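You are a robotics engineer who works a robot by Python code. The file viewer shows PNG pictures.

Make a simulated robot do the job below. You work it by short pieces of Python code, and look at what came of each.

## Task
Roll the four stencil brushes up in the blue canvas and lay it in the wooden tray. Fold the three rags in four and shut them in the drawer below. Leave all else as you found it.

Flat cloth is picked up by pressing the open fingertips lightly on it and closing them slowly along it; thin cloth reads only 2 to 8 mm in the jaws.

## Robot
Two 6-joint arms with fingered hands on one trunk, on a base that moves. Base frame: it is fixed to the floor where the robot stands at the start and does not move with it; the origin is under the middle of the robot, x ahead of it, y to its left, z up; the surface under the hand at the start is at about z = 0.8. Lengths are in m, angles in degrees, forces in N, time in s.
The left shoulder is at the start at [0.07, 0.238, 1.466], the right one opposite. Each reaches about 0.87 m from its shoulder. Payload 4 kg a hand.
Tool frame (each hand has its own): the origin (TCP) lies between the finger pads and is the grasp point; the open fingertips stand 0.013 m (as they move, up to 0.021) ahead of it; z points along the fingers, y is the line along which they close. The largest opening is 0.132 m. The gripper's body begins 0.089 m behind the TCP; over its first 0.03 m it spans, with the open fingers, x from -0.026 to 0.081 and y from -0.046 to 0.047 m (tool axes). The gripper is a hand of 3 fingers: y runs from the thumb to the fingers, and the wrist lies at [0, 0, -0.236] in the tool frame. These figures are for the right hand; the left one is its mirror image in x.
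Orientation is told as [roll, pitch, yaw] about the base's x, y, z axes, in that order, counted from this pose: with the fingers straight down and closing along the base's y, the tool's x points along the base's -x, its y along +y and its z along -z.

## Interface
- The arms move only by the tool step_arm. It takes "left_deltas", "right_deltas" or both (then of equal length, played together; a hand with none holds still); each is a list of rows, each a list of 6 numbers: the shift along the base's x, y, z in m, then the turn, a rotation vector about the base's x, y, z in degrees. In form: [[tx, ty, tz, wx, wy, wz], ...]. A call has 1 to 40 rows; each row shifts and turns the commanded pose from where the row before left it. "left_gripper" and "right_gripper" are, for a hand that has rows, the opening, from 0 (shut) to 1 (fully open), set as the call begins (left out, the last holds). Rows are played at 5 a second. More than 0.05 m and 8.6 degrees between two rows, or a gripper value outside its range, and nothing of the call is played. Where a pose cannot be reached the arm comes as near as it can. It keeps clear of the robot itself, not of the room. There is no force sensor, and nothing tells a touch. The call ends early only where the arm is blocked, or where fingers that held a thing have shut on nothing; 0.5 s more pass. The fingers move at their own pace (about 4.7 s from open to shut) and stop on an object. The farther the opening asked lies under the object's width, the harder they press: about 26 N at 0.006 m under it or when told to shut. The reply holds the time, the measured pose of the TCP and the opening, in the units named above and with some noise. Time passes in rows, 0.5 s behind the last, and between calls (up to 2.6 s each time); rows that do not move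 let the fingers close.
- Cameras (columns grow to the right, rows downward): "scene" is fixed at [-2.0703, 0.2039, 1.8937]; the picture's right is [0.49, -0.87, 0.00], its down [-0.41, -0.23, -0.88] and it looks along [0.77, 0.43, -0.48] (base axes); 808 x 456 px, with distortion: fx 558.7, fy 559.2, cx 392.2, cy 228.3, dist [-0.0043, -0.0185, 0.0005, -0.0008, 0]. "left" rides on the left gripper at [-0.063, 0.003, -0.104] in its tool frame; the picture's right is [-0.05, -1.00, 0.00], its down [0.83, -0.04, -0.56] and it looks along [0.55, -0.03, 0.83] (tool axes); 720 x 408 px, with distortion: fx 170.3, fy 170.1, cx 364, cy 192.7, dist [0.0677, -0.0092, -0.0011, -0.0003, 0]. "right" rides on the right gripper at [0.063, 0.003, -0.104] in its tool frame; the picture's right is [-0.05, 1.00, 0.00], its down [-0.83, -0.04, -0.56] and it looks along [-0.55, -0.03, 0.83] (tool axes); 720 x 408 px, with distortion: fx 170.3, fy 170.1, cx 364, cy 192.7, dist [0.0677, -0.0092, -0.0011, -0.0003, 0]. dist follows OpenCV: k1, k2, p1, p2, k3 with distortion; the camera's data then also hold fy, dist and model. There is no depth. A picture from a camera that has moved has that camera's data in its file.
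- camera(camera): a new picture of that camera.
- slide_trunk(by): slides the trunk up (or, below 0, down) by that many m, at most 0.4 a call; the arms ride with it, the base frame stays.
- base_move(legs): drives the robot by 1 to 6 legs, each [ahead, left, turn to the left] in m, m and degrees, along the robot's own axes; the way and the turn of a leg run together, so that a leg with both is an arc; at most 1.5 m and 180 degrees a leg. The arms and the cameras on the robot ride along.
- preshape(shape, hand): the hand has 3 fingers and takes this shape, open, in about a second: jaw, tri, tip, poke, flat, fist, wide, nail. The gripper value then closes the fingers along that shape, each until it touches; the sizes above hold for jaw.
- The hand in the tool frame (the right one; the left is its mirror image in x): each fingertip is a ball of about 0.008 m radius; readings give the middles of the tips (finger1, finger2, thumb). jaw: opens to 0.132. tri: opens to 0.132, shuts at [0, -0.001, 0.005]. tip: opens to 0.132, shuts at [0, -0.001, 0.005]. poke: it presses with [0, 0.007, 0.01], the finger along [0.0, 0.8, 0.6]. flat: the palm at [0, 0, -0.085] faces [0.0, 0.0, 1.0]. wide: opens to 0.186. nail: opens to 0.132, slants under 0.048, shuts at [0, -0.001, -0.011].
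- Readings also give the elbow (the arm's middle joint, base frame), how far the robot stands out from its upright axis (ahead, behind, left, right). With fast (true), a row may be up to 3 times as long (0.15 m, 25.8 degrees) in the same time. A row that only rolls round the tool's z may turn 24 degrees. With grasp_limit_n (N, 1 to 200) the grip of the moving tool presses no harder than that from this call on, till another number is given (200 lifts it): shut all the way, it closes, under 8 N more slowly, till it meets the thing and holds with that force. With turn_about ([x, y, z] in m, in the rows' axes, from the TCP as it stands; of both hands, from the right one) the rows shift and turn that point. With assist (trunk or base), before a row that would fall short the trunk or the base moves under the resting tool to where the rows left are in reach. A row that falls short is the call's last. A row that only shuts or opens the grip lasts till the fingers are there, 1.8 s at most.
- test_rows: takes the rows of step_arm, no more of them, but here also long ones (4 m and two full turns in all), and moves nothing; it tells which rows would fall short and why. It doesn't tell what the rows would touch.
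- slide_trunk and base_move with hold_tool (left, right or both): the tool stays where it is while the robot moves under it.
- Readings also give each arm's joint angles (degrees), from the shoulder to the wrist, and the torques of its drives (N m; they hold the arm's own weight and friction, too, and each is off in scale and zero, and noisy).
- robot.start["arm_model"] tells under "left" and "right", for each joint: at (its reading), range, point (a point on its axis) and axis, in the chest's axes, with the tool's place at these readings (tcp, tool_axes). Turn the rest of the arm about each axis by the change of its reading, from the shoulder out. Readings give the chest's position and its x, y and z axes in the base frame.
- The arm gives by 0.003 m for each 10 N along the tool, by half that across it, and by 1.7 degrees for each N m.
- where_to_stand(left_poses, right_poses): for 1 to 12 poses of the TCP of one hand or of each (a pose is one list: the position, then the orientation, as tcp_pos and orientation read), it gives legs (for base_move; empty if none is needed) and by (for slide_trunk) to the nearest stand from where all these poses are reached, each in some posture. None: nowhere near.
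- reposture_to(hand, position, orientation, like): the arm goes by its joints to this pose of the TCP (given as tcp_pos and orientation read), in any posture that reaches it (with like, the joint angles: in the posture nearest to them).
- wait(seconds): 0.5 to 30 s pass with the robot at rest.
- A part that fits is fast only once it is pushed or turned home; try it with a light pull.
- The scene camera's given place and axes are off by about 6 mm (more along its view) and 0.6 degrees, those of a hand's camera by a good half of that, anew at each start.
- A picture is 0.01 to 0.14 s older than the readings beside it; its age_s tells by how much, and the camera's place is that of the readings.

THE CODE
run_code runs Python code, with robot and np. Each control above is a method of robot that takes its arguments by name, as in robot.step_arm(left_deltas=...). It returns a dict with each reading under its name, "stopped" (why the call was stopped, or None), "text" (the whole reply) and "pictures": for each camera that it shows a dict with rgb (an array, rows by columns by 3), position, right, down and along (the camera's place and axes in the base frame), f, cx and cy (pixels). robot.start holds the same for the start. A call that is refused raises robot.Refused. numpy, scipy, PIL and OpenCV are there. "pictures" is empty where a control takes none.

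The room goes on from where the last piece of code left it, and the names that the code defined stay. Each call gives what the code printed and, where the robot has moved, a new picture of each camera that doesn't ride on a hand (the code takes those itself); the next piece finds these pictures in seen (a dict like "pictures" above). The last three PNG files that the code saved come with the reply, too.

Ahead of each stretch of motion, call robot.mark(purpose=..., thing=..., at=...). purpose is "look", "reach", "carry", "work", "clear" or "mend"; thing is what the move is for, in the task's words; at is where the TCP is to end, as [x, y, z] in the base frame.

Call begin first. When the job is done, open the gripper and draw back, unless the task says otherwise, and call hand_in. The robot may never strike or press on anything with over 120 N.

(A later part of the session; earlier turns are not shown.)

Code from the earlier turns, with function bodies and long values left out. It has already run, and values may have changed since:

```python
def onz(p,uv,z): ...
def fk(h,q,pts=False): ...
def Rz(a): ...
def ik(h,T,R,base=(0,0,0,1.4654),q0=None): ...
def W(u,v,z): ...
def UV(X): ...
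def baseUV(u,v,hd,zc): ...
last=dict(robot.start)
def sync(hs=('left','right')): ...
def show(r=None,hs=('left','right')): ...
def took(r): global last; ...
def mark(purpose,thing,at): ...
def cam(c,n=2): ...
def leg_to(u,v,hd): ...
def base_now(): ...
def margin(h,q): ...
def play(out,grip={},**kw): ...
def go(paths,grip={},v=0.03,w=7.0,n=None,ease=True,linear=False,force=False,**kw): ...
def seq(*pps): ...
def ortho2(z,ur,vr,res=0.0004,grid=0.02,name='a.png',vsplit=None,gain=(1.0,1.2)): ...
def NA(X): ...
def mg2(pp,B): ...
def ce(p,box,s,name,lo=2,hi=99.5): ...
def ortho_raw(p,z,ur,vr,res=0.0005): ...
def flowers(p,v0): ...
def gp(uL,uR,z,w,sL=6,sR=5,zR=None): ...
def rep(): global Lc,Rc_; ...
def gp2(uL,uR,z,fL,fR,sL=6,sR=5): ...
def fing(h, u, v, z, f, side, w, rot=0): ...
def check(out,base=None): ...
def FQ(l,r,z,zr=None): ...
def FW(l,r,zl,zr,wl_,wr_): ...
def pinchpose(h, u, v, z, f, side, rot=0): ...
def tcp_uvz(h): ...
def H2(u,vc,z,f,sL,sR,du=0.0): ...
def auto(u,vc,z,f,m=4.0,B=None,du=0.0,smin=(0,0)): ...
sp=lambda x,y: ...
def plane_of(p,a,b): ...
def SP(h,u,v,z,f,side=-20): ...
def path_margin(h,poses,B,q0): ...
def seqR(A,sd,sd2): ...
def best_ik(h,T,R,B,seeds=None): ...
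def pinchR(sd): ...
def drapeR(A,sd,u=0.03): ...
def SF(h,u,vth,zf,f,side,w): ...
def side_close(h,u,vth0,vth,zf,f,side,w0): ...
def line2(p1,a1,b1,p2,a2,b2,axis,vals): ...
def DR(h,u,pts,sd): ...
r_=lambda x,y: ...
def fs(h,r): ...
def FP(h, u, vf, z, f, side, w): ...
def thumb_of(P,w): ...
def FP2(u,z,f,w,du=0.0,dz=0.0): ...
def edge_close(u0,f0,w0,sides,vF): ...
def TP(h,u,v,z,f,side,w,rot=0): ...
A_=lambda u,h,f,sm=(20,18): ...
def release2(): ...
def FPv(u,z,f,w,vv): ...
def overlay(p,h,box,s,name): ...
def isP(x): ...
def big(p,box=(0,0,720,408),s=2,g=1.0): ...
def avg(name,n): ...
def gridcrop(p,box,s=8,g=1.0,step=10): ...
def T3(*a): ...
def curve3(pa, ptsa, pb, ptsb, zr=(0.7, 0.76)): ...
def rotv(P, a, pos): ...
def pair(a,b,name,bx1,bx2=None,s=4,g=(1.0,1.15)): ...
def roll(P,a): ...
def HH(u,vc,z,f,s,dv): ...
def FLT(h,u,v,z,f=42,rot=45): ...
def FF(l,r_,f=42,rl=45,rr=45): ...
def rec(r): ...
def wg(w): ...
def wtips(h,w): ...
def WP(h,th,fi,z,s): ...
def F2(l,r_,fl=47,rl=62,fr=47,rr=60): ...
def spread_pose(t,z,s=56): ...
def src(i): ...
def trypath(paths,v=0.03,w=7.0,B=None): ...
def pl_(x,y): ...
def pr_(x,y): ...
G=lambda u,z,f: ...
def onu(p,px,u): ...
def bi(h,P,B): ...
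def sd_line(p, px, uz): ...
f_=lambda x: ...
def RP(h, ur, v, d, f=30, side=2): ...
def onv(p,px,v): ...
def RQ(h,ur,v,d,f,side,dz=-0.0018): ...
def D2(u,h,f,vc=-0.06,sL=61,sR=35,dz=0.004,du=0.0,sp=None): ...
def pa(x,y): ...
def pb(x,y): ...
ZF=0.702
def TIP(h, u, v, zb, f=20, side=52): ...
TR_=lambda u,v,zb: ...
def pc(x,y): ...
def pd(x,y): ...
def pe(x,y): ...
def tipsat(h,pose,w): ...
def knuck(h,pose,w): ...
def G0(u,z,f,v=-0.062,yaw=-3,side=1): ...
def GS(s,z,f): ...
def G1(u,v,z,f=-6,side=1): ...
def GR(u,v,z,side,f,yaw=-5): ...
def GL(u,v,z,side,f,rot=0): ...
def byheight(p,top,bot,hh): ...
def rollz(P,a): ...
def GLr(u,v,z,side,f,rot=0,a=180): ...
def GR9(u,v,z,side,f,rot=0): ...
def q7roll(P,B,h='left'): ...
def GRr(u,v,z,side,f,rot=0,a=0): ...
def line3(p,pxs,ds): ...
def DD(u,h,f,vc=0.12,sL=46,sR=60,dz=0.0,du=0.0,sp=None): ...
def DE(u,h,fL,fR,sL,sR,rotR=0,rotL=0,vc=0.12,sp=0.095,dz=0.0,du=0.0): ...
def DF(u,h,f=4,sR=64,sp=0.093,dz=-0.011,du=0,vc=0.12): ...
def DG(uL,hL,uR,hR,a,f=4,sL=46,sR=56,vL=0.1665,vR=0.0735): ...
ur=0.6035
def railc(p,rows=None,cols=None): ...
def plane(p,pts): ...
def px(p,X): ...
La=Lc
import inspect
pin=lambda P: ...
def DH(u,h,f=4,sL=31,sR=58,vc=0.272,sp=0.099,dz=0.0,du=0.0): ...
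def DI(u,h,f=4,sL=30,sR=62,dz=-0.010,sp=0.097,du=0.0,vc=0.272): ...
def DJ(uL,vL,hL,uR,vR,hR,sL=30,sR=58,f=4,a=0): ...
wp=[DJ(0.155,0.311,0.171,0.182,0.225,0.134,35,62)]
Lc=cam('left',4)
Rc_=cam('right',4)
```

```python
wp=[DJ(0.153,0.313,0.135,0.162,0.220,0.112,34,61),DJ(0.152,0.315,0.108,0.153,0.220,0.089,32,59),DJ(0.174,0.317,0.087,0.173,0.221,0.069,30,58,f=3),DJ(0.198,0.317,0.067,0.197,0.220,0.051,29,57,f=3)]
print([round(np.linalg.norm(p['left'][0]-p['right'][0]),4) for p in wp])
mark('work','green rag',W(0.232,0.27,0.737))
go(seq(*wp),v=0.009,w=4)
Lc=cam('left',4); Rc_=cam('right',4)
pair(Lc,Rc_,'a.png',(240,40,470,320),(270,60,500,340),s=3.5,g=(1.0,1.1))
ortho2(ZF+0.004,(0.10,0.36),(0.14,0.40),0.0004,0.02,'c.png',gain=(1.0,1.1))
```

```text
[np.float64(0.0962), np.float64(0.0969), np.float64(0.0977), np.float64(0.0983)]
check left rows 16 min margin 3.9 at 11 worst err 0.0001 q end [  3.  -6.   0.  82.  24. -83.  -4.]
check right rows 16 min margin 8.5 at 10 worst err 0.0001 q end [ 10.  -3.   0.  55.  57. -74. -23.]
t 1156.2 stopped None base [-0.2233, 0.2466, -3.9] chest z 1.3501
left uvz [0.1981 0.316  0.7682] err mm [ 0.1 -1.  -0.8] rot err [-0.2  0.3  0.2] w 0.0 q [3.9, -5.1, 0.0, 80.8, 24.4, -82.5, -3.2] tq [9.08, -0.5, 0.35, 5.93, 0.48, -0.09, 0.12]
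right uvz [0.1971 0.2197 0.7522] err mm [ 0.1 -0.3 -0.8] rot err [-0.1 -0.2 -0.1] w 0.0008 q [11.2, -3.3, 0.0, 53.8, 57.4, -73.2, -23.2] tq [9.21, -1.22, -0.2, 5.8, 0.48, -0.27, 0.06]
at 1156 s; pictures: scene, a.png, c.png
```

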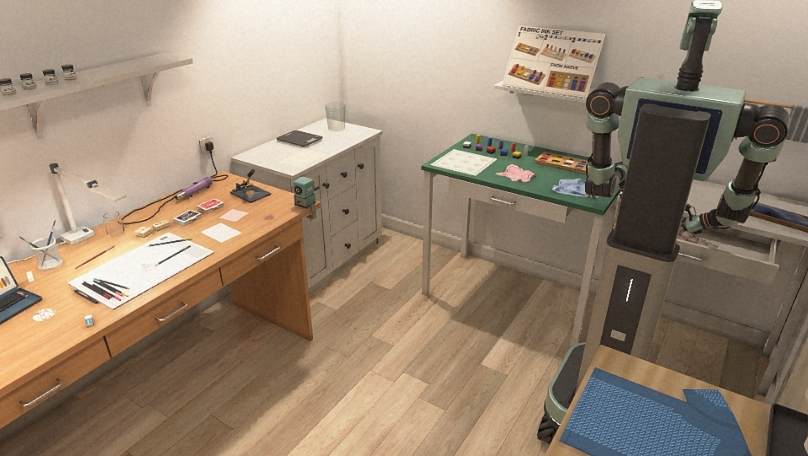

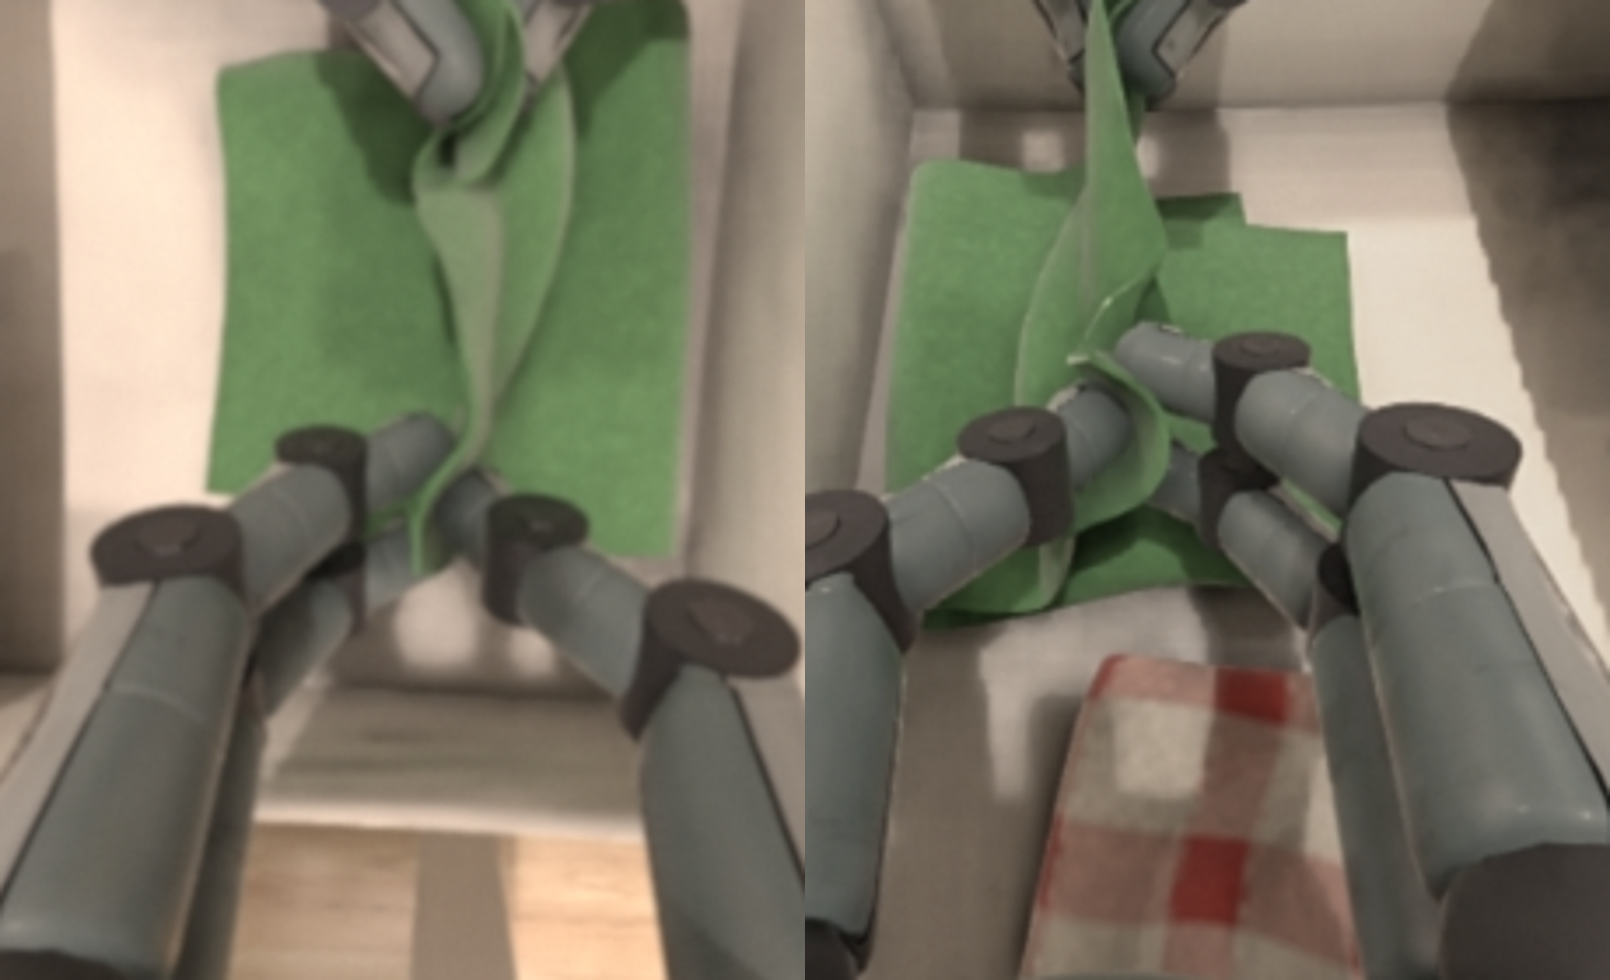

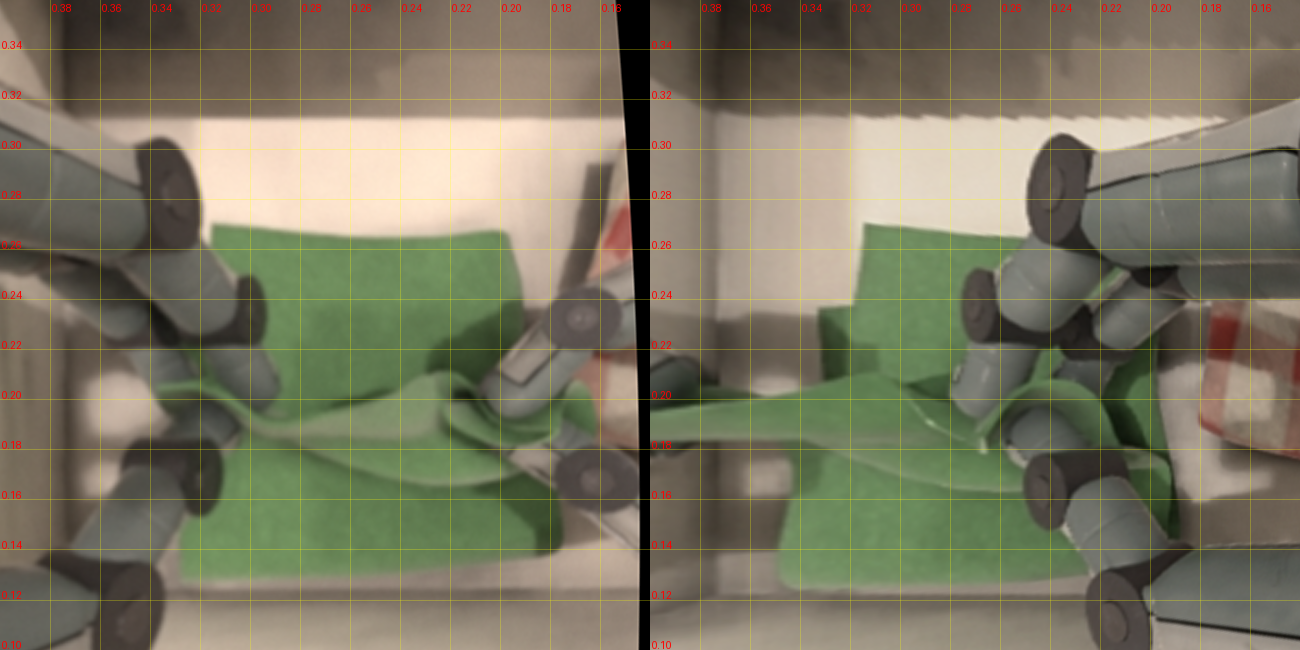

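```python
def DK(uL,vL,hL,aL,fL,uR,vR,hR,aR,fR,sL=25,sR=56):
    return {'left':rollz(GL(uL,vL,ZF+hL,sL,fL),-aL),'right':rollz(GR9(uR,vR,ZF+hR,sR,fR),aR)}
def handpts(h,P,w=0.0):
    s=w/2; pts=[]
    for x in (-0.023,0.023):
        for y,z in ((0.016+s,0.008),(0.036+s,-0.015),(0.051+s*0.7,-0.04),(0.046,-0.085),(0.046,-0.13)):
            pts.append([x,y,z]); pts.append([x*0.55,-y,z])
    p=np.array(pts).reshape(2,5,2,3); out=[]
    for i in range(2):
        for k in range(2):
            c=p[i,:,k]
            for j in range(4): out+= [c[j]+(c[j+1]-c[j])*t for t in np.linspace(0,1,8)]
    return np.array([UV(P[0]+P[1]@q) for q in out])
def clear(h,P,w=0.0):
    X=handpts(h,P,w); lo=X[X[:,2]<0.775]; t=X[X[:,2]<0.802]
    return dict(vmax=round(lo[:,1].max(),3) if len(lo) else None,vmin=round(lo[:,1].min(),3) if len(lo) else None,umax=round(t[:,0].max(),3) if len(t) else None,umin=round(lo[:,0].min(),3) if len(lo) else None,zmin=round(X[:,2].min(),3))
wp=[DK(0.214,0.314,0.052,9,-1,0.216,0.218,0.040,17,4,sL=27),DK(0.228,0.312,0.040,18,-6,0.231,0.215,0.032,34,6)]
for p in wp: print(clear('left',p['left'],0.018),clear('right',p['right'],0.018),round(np.linalg.norm(p['left'][0]-p['right'][0]),4))
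print(trypath(seq(*wp),0.008,4))
```

```text
{'vmax': np.float64(0.36), 'vmin': np.float64(0.294), 'umax': np.float64(0.275), 'umin': np.float64(0.164), 'zmin': np.float64(0.734)} {'vmax': np.float64(0.235), 'vmin': np.float64(0.112), 'umax': np.float64(0.276), 'umin': np.float64(0.156), 'zmin': np.float64(0.715)} 0.0968
{'vmax': np.float64(0.372), 'vmin': np.float64(0.291), 'umax': np.float64(0.293), 'umin': np.float64(0.179), 'zmin': np.float64(0.721)} {'vmax': np.float64(0.235), 'vmin': np.float64(0.082), 'umax': np.float64(0.29), 'umin': np.float64(0.173), 'zmin': np.float64(0.703)} 0.0974
check left rows 10 min margin 2.9 at 9 worst err 0.0000 q end [ 17.  -7.   0.  60.  19. -82.  18.]
check right rows 10 min margin 8.7 at 0 worst err 0.0001 q end [ 19.  -2.   0.  38.  60. -68.   2.]
True
at 1156 s; pictures: none, as the robot has not moved
```

```python
wp=[DK(0.214,0.314,0.052,8,-1,0.216,0.218,0.043,10,2,sL=27,sR=55),DK(0.228,0.312,0.040,16,-6,0.232,0.215,0.035,19,-3,sR=53)]
for p in wp:
    X=handpts('right',p['right'],0.018); print(clear('left',p['left'],0.018),X[X[:,1]<0.182][:,2].min().round(3),X[:,2].min().round(3))
go(seq(*wp),v=0.008,w=4)
Lc=cam('left',4); Rc_=cam('right',4)
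pair(Lc,Rc_,'a.png',(240,20,490,320),(240,40,490,340),s=3.2,g=(1.0,1.1))
ortho2(ZF+0.006,(0.10,0.36),(0.14,0.40),0.0004,0.02,'c.png',gain=(1.0,1.1))
```

```text
{'vmax': np.float64(0.36), 'vmin': np.float64(0.293), 'umax': np.float64(0.275), 'umin': np.float64(0.165), 'zmin': np.float64(0.735)} 0.736 0.719
{'vmax': np.float64(0.368), 'vmin': np.float64(0.291), 'umax': np.float64(0.293), 'umin': np.float64(0.178), 'zmin': np.float64(0.721)} 0.715 0.708
check left rows 9 min margin 2.9 at 8 worst err 0.0000 q end [ 17.  -7.   0.  60.  19. -82.  16.]
check right rows 9 min margin 8.6 at 4 worst err 0.0001 q end [ 23.  -3.   0.  35.  54. -71.  -3.]
t 1158.6 stopped None base [-0.2233, 0.2466, -3.9] chest z 1.3501
left uvz [0.2281 0.3115 0.7412] err mm [ 0.1 -0.5 -0.8] rot err [-0.2 -0.3 -0.1] w 0.0 q [17.5, -6.2, 0.0, 59.4, 19.6, -82.0, 15.6] tq [10.81, -2.29, 0.33, 5.4, 0.41, -0.09, 0.04]
right uvz [0.2322 0.2144 0.7355] err mm [ 0.2 -0.6 -1.5] rot err [-0.1  0.2  0.2] w 0.0008 q [25.9, -3.3, 0.0, 31.1, 54.5, -70.3, -4.1] tq [12.72, -0.96, -0.12, 4.69, 0.52, -0.47, 0.02]
at 1159 s; pictures: scene, a.png, c.png
```

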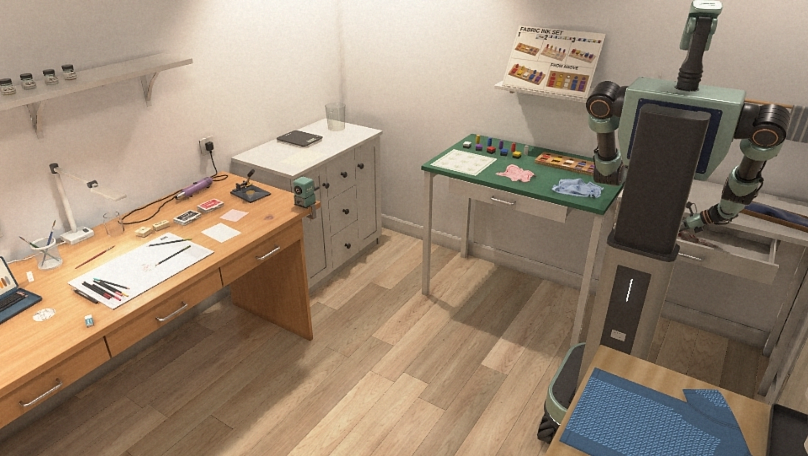

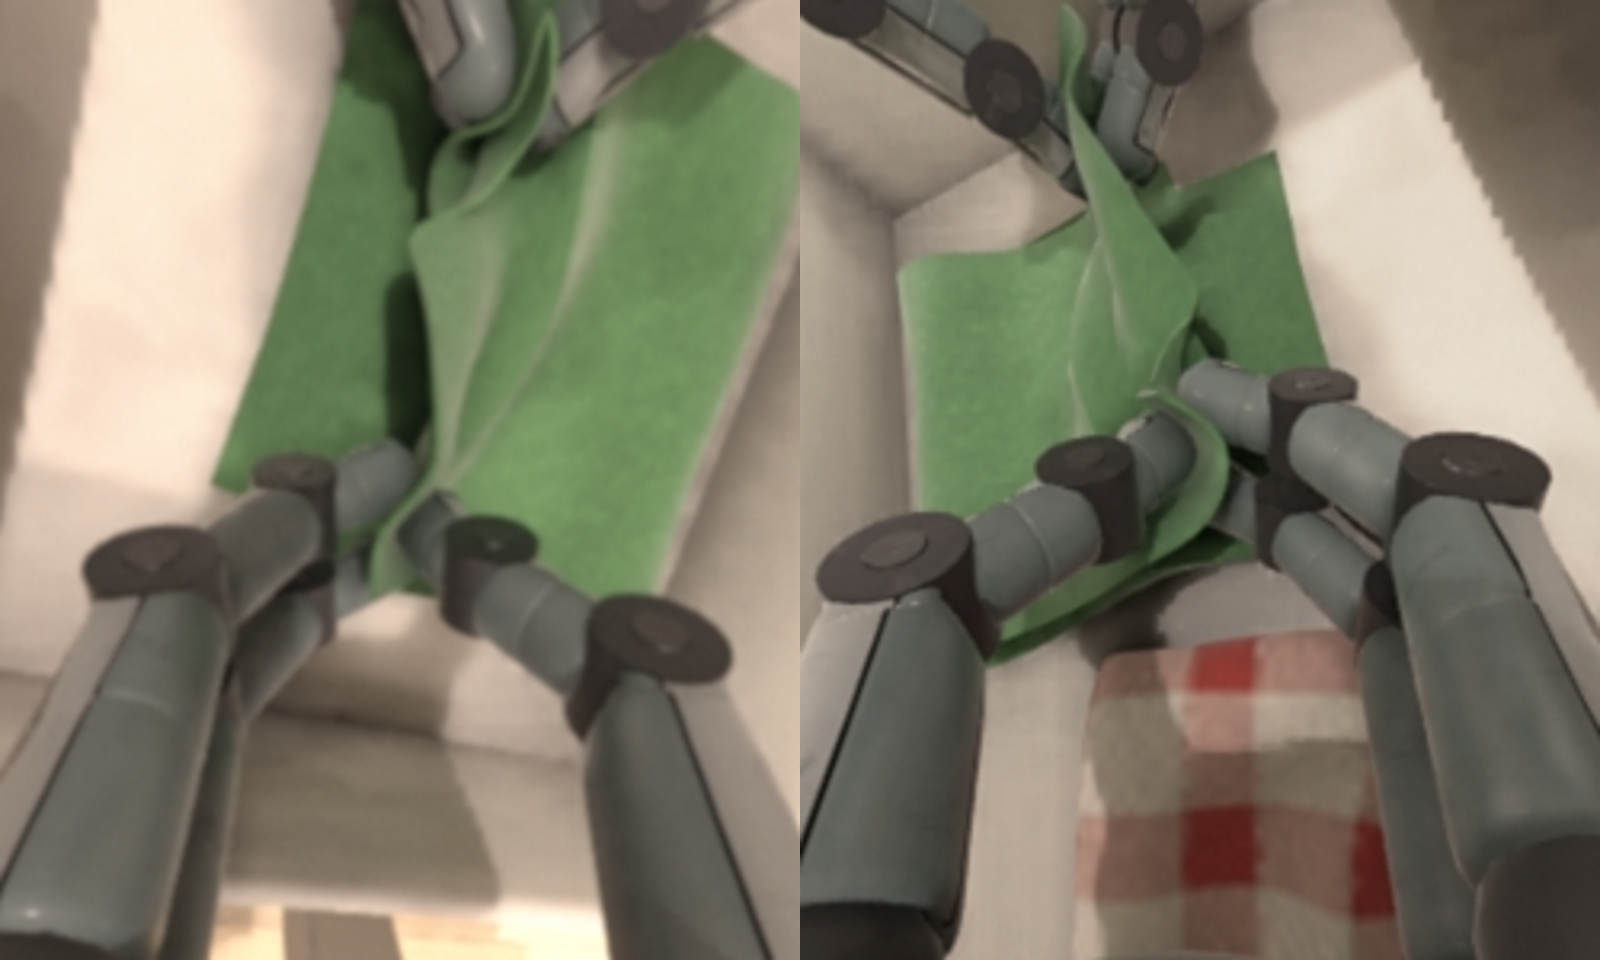

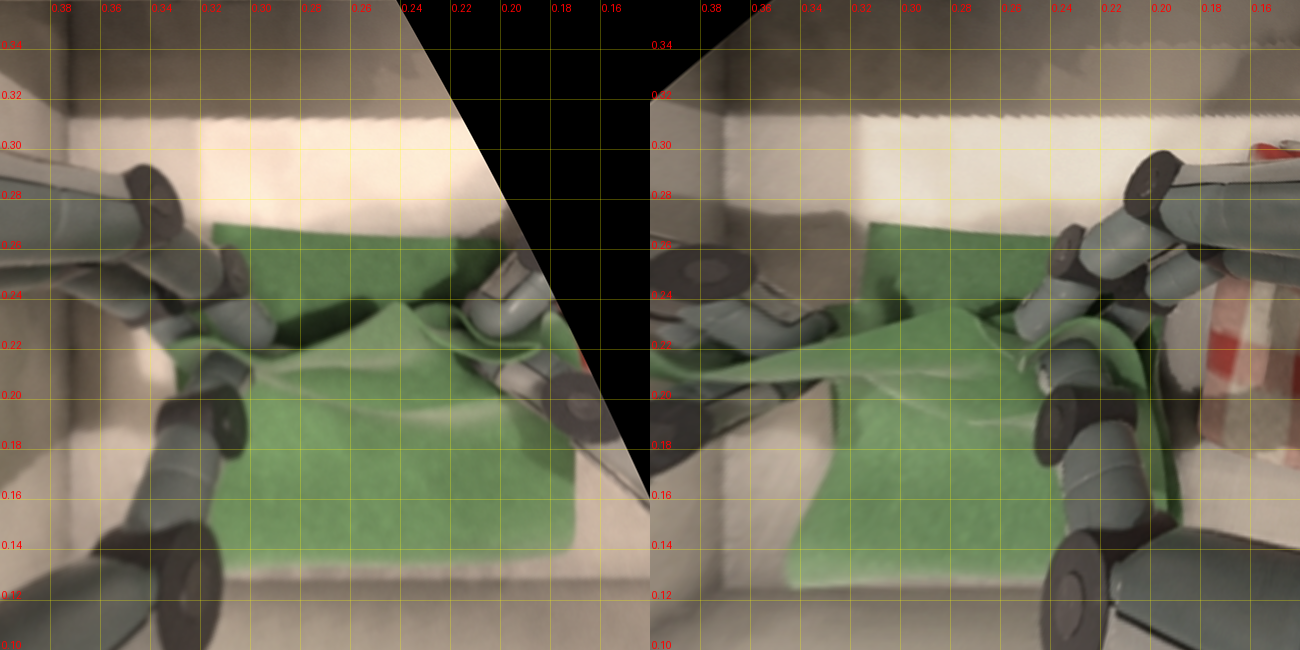

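```python
mark('clear','green rag',W(0.235,0.24,0.82))
pp=DK(0.229,0.312,0.042,16,-6,0.234,0.215,0.039,19,-3,sR=53)
r=play({h:[pp[h]] for h in pp},{'left':0.018,'right':0.018}); show(r)
wp=[DK(0.234,0.320,0.058,14,-5,0.243,0.197,0.051,18,-2,sR=53),DK(0.237,0.330,0.082,9,-2,0.248,0.172,0.072,14,2,sL=27,sR=53),DK(0.228,0.338,0.125,2,4,0.238,0.152,0.115,5,6,sL=31,sR=53)]
for p in wp: print(clear('left',p['left'],0.018),clear('right',p['right'],0.018))
go(seq(*wp),v=0.009,w=4)
Lc=cam('left',4); Rc_=cam('right',4)
pair(Lc,Rc_,'a.png',(250,40,480,280),(250,40,480,280),s=3.5,g=(1.0,1.1))
ortho2(ZF+0.008,(0.10,0.36),(0.14,0.40),0.0004,0.02,'c.png',gain=(1.0,1.1))
```

```text
t 1159.9 stopped None base [-0.2233, 0.2466, -3.9] chest z 1.3501
left uvz [0.2288 0.3113 0.7431] err mm [-0.2 -0.7 -0.9] rot err [-0.2 -0.3 -0.1] w 0.0193 q [17.5, -6.2, 0.0, 59.7, 19.6, -82.4, 15.7] tq [11.26, -2.15, 0.31, 5.08, 0.46, -0.12, 0.08]
right uvz [0.2341 0.2148 0.7392] err mm [ 0.1 -0.2 -1.8] rot err [-0.1  0.2  0.2] w 0.0165 q [25.5, -3.3, 0.0, 32.6, 54.1, -70.9, -3.0] tq [13.37, -0.91, -0.18, 5.04, 0.7, -0.36, -0.02]
{'vmax': np.float64(0.368), 'vmin': np.float64(0.3), 'umax': np.float64(0.298), 'umin': np.float64(0.191), 'zmin': np.float64(0.739)} {'vmax': np.float64(0.215), 'vmin': np.float64(0.107), 'umax': np.float64(0.306), 'umin': np.float64(0.192), 'zmin': np.float64(0.724)}
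{'vmax': np.float64(0.358), 'vmin': np.float64(0.334), 'umax': np.float64(0.289), 'umin': np.float64(0.21), 'zmin': np.float64(0.764)} {'vmax': np.float64(0.175), 'vmin': np.float64(0.118), 'umax': np.float64(0.303), 'umin': np.float64(0.21), 'zmin': np.float64(0.747)}
{'vmax': None, 'vmin': None, 'umax': None, 'umin': None, 'zmin': np.float64(0.81)} {'vmax': None, 'vmin': None, 'umax': np.float64(0.271), 'umin': None, 'zmin': np.float64(0.795)}
check left rows 14 min margin 3.0 at 0 worst err 0.0001 q end [  7.  -2.   0.  87.  29. -90.   2.]
check right rows 14 min margin 10.0 at 0 worst err 0.0000 q end [ 10.   4.   0.  70.  58. -81.  -8.]
t 1163.9 stopped None base [-0.2233, 0.2466, -3.9] chest z 1.3501
left uvz [0.2284 0.3376 0.8254] err mm [ 0.4 -0.4 -1.6] rot err [-0.2 -0.1  0. ] w 0.0196 q [7.6, -1.0, 0.0, 86.3, 30.2, -89.7, 1.9] tq [9.81, 0.04, 0.31, 5.39, 0.63, 0.07, 0.03]
right uvz [0.2375 0.1516 0.8151] err mm [-0.5 -0.4 -1.9] rot err [0.  0.1 0. ] w 0.0171 q [11.4, 3.5, 0.0, 68.5, 57.5, -81.4, -8.7] tq [10.82, 0.69, -0.06, 6.38, 0.74, -0.1, 0.02]
at 1164 s; pictures: scene, a.png, c.png
```

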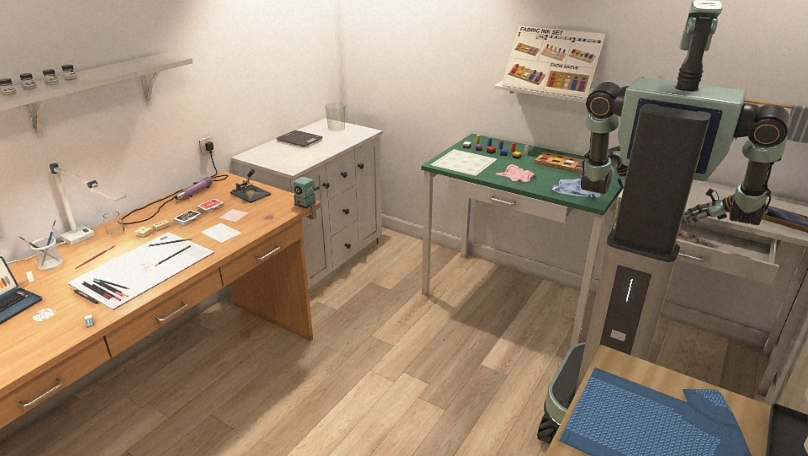

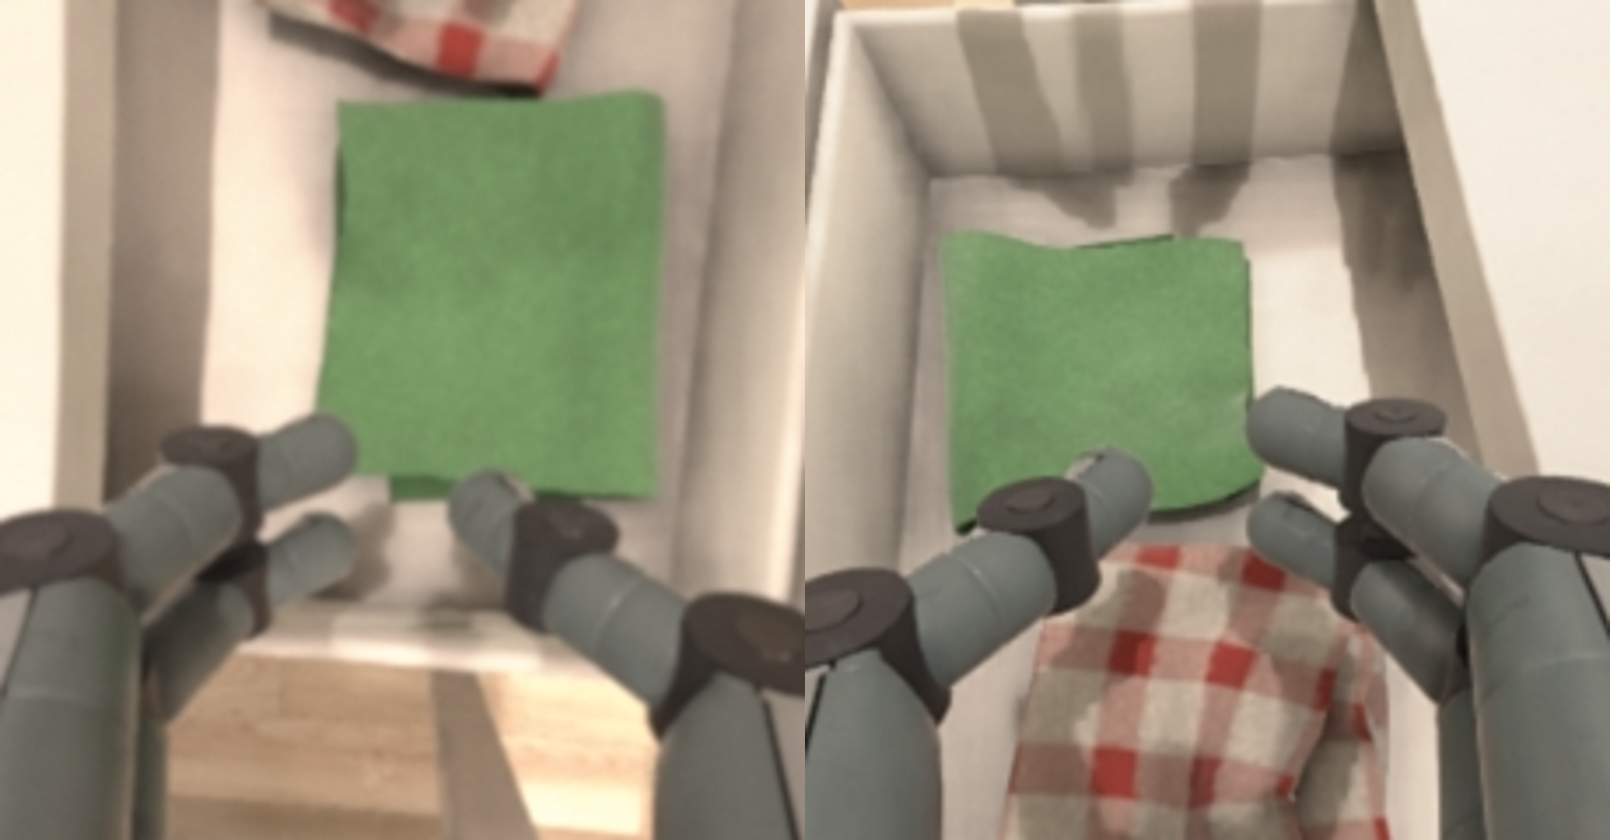

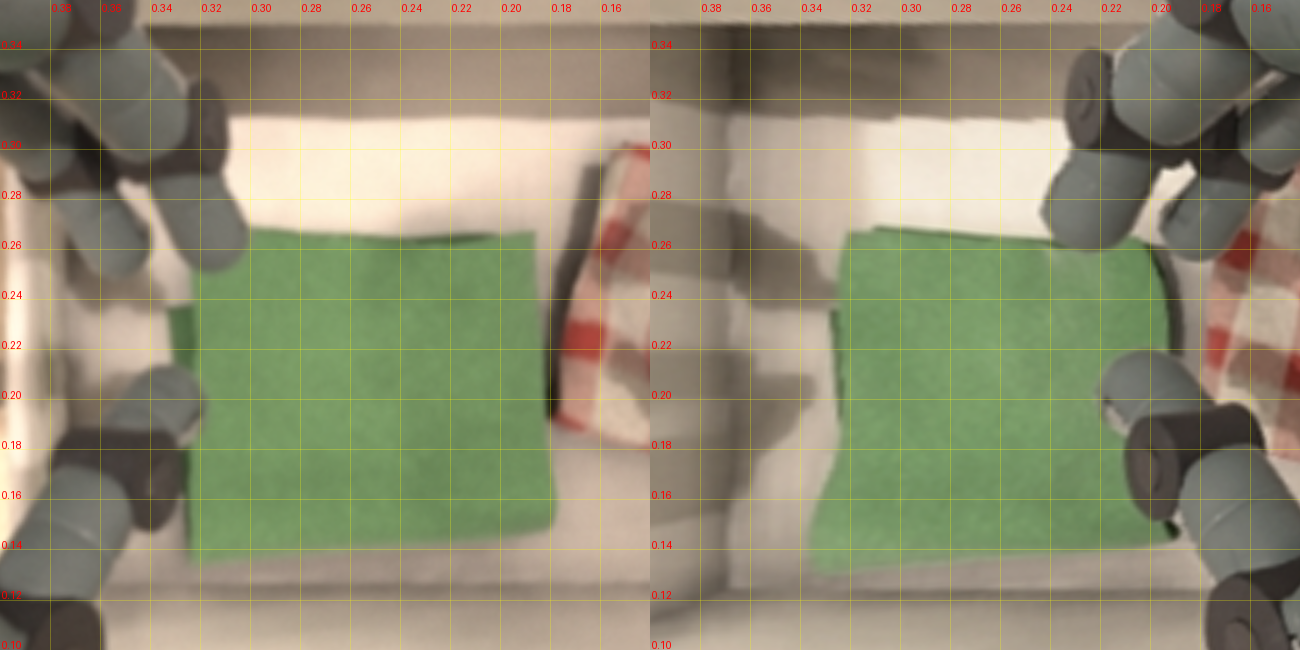

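```python
big(Lc,s=2).save('a.png'); big(La,s=2).save('b.png')
print({k:v for k,v in last.items() if 'stand' in k or 'elbow' in k})
print([k for k in last.keys()])
```

```text
{'left_elbow': [-0.07, 0.467, 1.037], 'right_elbow': [-0.086, -0.022, 1.043], 'stands out': [0.54, 0.26, 0.29, 0.32]}
['stopped', 'text', 't', 'left_tcp_pos', 'left_orientation', 'left_grip_width', 'left_shape', 'left_fingertips', 'left_joint angles', 'left_joint torques', 'left_elbow', 'right_tcp_pos', 'right_orientation', 'right_grip_width', 'right_shape', 'right_fingertips', 'right_joint angles', 'right_joint torques', 'right_elbow', "left joints allow a turn about the tool's z of", "right joints allow a turn about the tool's z of", 'trunk travel left (down, up)', 'robot x, y, heading', 'stands out', 'chest position', 'chest axes', 'pictures']
at 1164 s; pictures: a.png, b.png
```

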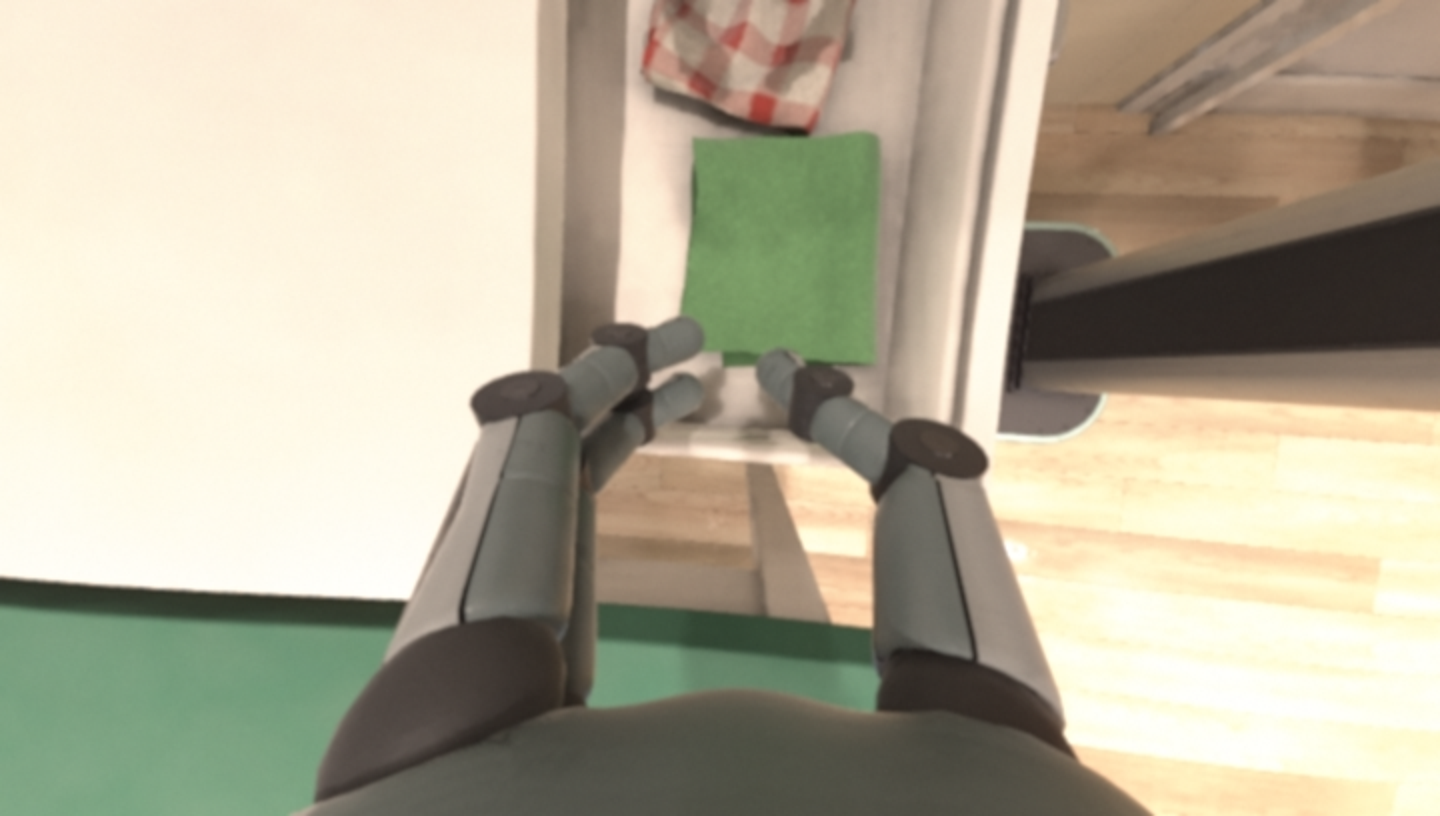

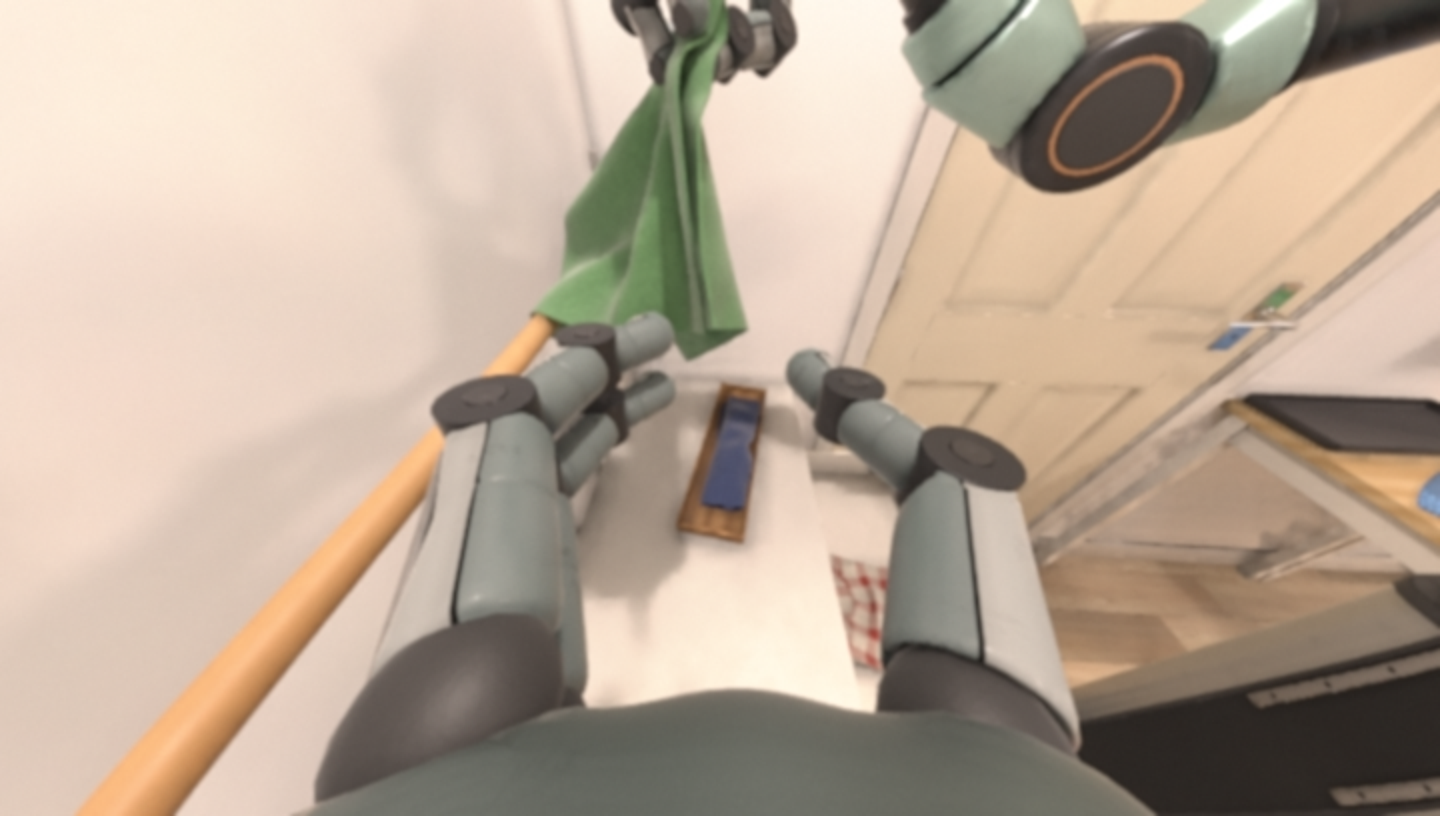

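```python
for px in [(530,53),(555,53),(620,56),(700,60)]: print(px,UV(onz(Lc,px,0)).round(3))
for px in [(284,5),(290,45),(296,80)]: print(px,np.round(onu(La,px,0.70),3))
for px in [(540,280),(580,283),(612,286)]: print('La floor',px,UV(onz(La,px,0)).round(3))
for v in (-0.4,-0.5,-0.6): print('handle',np.round(onv(La,(635,162),v),3))
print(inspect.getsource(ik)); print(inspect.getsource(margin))
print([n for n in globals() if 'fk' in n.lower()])
```

```text
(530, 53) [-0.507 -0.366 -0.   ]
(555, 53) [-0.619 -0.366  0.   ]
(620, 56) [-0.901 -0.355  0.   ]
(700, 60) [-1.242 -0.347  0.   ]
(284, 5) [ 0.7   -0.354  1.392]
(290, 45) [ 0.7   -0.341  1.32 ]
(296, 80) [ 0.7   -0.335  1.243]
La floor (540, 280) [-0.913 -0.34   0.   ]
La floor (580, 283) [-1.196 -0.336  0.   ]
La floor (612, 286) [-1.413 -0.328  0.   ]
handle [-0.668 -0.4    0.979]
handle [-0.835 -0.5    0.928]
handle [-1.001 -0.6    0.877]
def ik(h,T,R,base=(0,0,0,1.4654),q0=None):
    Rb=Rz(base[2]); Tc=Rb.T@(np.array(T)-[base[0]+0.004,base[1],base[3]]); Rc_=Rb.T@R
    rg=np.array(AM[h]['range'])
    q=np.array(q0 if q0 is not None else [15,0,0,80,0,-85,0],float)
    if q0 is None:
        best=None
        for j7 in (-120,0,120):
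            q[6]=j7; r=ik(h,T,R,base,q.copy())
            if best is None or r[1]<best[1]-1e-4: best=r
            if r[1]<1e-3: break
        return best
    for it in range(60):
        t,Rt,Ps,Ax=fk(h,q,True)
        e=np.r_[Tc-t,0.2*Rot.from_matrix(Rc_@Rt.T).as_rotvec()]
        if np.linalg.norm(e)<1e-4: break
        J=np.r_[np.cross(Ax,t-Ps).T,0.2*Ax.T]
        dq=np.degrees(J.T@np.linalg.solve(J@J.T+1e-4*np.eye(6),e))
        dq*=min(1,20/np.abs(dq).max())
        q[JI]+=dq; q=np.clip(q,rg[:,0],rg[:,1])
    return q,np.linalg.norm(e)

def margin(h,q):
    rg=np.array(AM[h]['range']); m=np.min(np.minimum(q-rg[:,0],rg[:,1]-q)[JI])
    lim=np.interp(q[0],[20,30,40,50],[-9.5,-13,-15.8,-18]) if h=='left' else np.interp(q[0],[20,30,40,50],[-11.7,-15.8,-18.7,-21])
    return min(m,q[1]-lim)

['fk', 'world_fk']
at 1164 s; pictures: none, as the robot has not moved
```

```python
def joints(h,P,B):
    m,q=best_ik(h,*P,B)
    if q is None: return None
    q,e=ik(h,*P,B,q.astype(float))
    t,Rt,Ps,Ax=fk(h,q,True); Rb=Rz(B[2]); X=[UV(Rb@p+[B[0]+0.004,B[1],B[3]]) for p in Ps]
    return m,np.round(q).astype(int).tolist(),round(min(x[1] for x in X),3),round(max(x[1] for x in X),3)
vq=-0.106; B=baseUV(-0.15,0.02,0,1.46)
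for P in [GR9(0.48,-0.11,1.32,0,45),RQ('right',ur,vq,-0.06,45,0),RQ('right',ur,vq,0.006,45,0),GR9(0.590,vq+0.008,1.265,6,44),GR9(0.598,vq+0.015,1.32,17,39),GR9(0.596,vq+0.016,1.385,27,32),GR9(0.555,vq+0.009,1.38,34,34,10),GR9(0.512,vq+0.004,1.35,39,35,20)]:
    print(joints('right',P,B))
for P in [GL(0.48,0.07,1.21,74,8,8),GL(0.49,vq+0.122,1.262,84,0),GL(0.4995,vq+0.062,1.259,88,0),GL(0.4995,vq+0.062,1.259,95,0)]:
    print(joints('left',P,B))
B2=baseUV(-0.245,0.015,-6,1.35)
for (u,h,sR) in [(0.286,0.245,42),(0.21,0.152,42),(0.154,0.101,42),(0.2,0.06,36),(0.235,0.036,27)]:
    print((u,h),joints('right',GR9(u,-0.118,ZF+h-0.01,sR,4),B2),joints('left',GL(u,-0.022,ZF+h+0.01,48,4),B2))
```

```text
None
(np.float64(-1.0), [39, -19, 0, 92, -19, -87, -1], np.float64(-0.218), np.float64(-0.103))
(np.float64(3.7), [42, -16, 0, 78, -16, -76, 3], np.float64(-0.218), np.float64(-0.106))
(np.float64(5.5), [45, -14, 0, 83, -8, -84, 1], np.float64(-0.218), np.float64(-0.117))
(np.float64(13.2), [56, -8, 0, 76, 10, -92, 3], np.float64(-0.218), np.float64(-0.144))
(np.float64(16.4), [69, -2, 0, 63, 25, -99, 6], np.float64(-0.218), np.float64(-0.148))
(np.float64(11.8), [64, 4, 0, 70, 43, -103, -1], np.float64(-0.246), np.float64(-0.148))
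(np.float64(8.0), [58, 8, 0, 73, 57, -107, -9], np.float64(-0.278), np.float64(-0.148))
(np.float64(19.0), [35, 5, 0, 71, 76, -86, 10], np.float64(0.188), np.float64(0.294))
(np.float64(16.5), [46, -1, 0, 53, 84, -91, 10], np.float64(0.188), np.float64(0.257))
(np.float64(11.4), [50, -7, 0, 43, 84, -85, 3], np.float64(0.137), np.float64(0.257))
(np.float64(11.6), [51, -6, 0, 36, 91, -85, -3], np.float64(0.137), np.float64(0.257))
(0.286, 0.245) (np.float64(13.3), [25, 0, 0, 78, 43, -100, 2], np.float64(-0.276), np.float64(-0.159)) (np.float64(2.1), [17, -7, 0, 89, 40, -94, 13], np.float64(0.113), np.float64(0.244))
(0.21, 0.152) (np.float64(12.5), [10, 1, 0, 82, 43, -92, -6], np.float64(-0.276), np.float64(-0.159)) (np.float64(0.5), [2, -9, 0, 91, 39, -85, 3], np.float64(0.113), np.float64(0.244))
(0.154, 0.101) (np.float64(13.4), [0, 2, 0, 84, 44, -87, -11], np.float64(-0.276), np.float64(-0.159)) (np.float64(-0.5), [-7, -10, 0, 91, 39, -79, -4], np.float64(0.113), np.float64(0.244))
(0.2, 0.06) (np.float64(10.2), [10, -1, 0, 68, 35, -80, -14], np.float64(-0.257), np.float64(-0.159)) (np.float64(2.4), [3, -7, 0, 73, 43, -72, -8], np.float64(0.113), np.float64(0.244))
(0.235, 0.036) (np.float64(6.5), [17, -5, 0, 57, 23, -74, -12], np.float64(-0.229), np.float64(-0.159)) (np.float64(3.9), [12, -6, 0, 57, 46, -67, -13], np.float64(0.113), np.float64(0.244))
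at 1164 s; pictures: none, as the robot has not moved
```

```python
B=baseUV(-0.15,0.05,0,1.46); bn=base_now(); du,dv=-0.15-bn[0],0.05-bn[1]; print(du,dv)
PR=GR9(0.49,-0.125,1.31,7,44); PL=GL(0.48,0.075,1.21,74,8,8)
print(joints('right',PR,B),joints('left',PL,B))
for d in (-0.06,-0.03,0.006): print(joints('right',RQ('right',ur,vq,d,45,4),B))
pr=[GR9(0.245,0.135,0.93,44,14),GR9(0.31,0.095,1.07,26,29),GR9(0.49-du,-0.125-dv,1.31-0.11,7,44)]
pl=[GL(0.24,0.32,0.92,44,8),GL(0.31,0.285,1.02,60,8,4),GL(0.48-du,0.075-dv,1.21-0.11,74,8,8)]
print(trypath({'right':pr,'left':pl},0.035,7))
```

```text
0.0911611943515308 -0.17916310422697462
(np.float64(9.4), [37, -8, 0, 111, -1, -105, -1], np.float64(-0.188), np.float64(-0.118)) (np.float64(15.7), [35, 1, 0, 72, 73, -85, 10], np.float64(0.218), np.float64(0.299))
(np.float64(6.9), [39, -12, 0, 95, -8, -89, -1], np.float64(-0.188), np.float64(-0.118))
(np.float64(8.2), [40, -10, 0, 88, -6, -84, 0], np.float64(-0.188), np.float64(-0.118))
(np.float64(9.8), [42, -9, 0, 80, -5, -77, 1], np.float64(-0.188), np.float64(-0.118))
check right rows 15 min margin 8.0 at 11 worst err 0.0000 q end [  37.   -8.    0.  112.   -1. -105.   -1.]
check left rows 15 min margin 8.3 at 0 worst err 0.0001 q end [ 35.   1.   0.  71.  73. -86.  10.]
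True
at 1164 s; pictures: none, as the robot has not moved
```

```python
mark('reach','grey striped rag',RQ('right',ur,vq,0.006,45,4)[0])
go({'right':pr,'left':pl},{'right':0.034,'left':0.04},v=0.035,w=7)
r=took(robot.slide_trunk(by=0.11)); sync()
r=took(robot.base_move(legs=[leg_to(-0.15,0.05,0)])); sync(); show(); print(base_now(),last['stands out'])
Lc=cam('left',5); Rc_=cam('right',5)
big(Lc,(120,0,560,330),3).save('a.png'); big(Rc_,(140,0,580,330),3,1.1).save('b.png')
```

```text
check right rows 15 min margin 8.0 at 11 worst err 0.0000 q end [  37.   -8.    0.  112.   -1. -105.   -1.]
check left rows 15 min margin 8.3 at 0 worst err 0.0001 q end [ 35.   1.   0.  71.  73. -86.  10.]
t 1167.9 stopped None base [-0.2233, 0.2466, -3.9] chest z 1.3501
right uvz [0.3982 0.0535 1.1975] err mm [-0.6 -0.7 -2.5] rot err [0.  0.3 0.3] w 0.0328 q [37.5, -7.8, 0.0, 110.9, -0.6, -104.6, -1.1] tq [14.92, -1.42, -0.11, 5.17, 0.1, 0.74, 0.0]
left uvz [0.3898 0.2535 1.0977] err mm [ 0.9 -0.6 -2.3] rot err [0.1 0.1 0.2] w 0.0406 q [35.6, 1.3, 0.0, 70.4, 72.9, -85.2, 9.7] tq [15.53, 0.5, 0.32, 5.72, 0.86, 0.18, 0.1]
t 1172.0 stopped None base [-0.152, 0.0603, -4.8] chest z 1.4602
left uvz [0.4807 0.0657 1.2081] err mm [0. 0. 0.] rot err [0. 0. 0.] w 0.0406 q [35.6, 1.2, 0.0, 70.3, 73.2, -85.1, 9.6] tq [15.39, 0.26, 0.33, 5.85, 0.82, 0.11, 0.13]
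right uvz [ 0.4871 -0.1346  1.3073] err mm [0. 0. 0.] rot err [0. 0. 0.] w 0.0328 q [37.5, -7.7, 0.0, 110.9, -0.4, -104.6, -1.0] tq [14.66, -1.54, -0.16, 5.07, 0.14, 0.56, 0.0]
[-0.1561  0.0487 -0.5   ] [0.7, 0.27, 0.3, 0.3]
at 1172 s; pictures: scene, a.png, b.png
```

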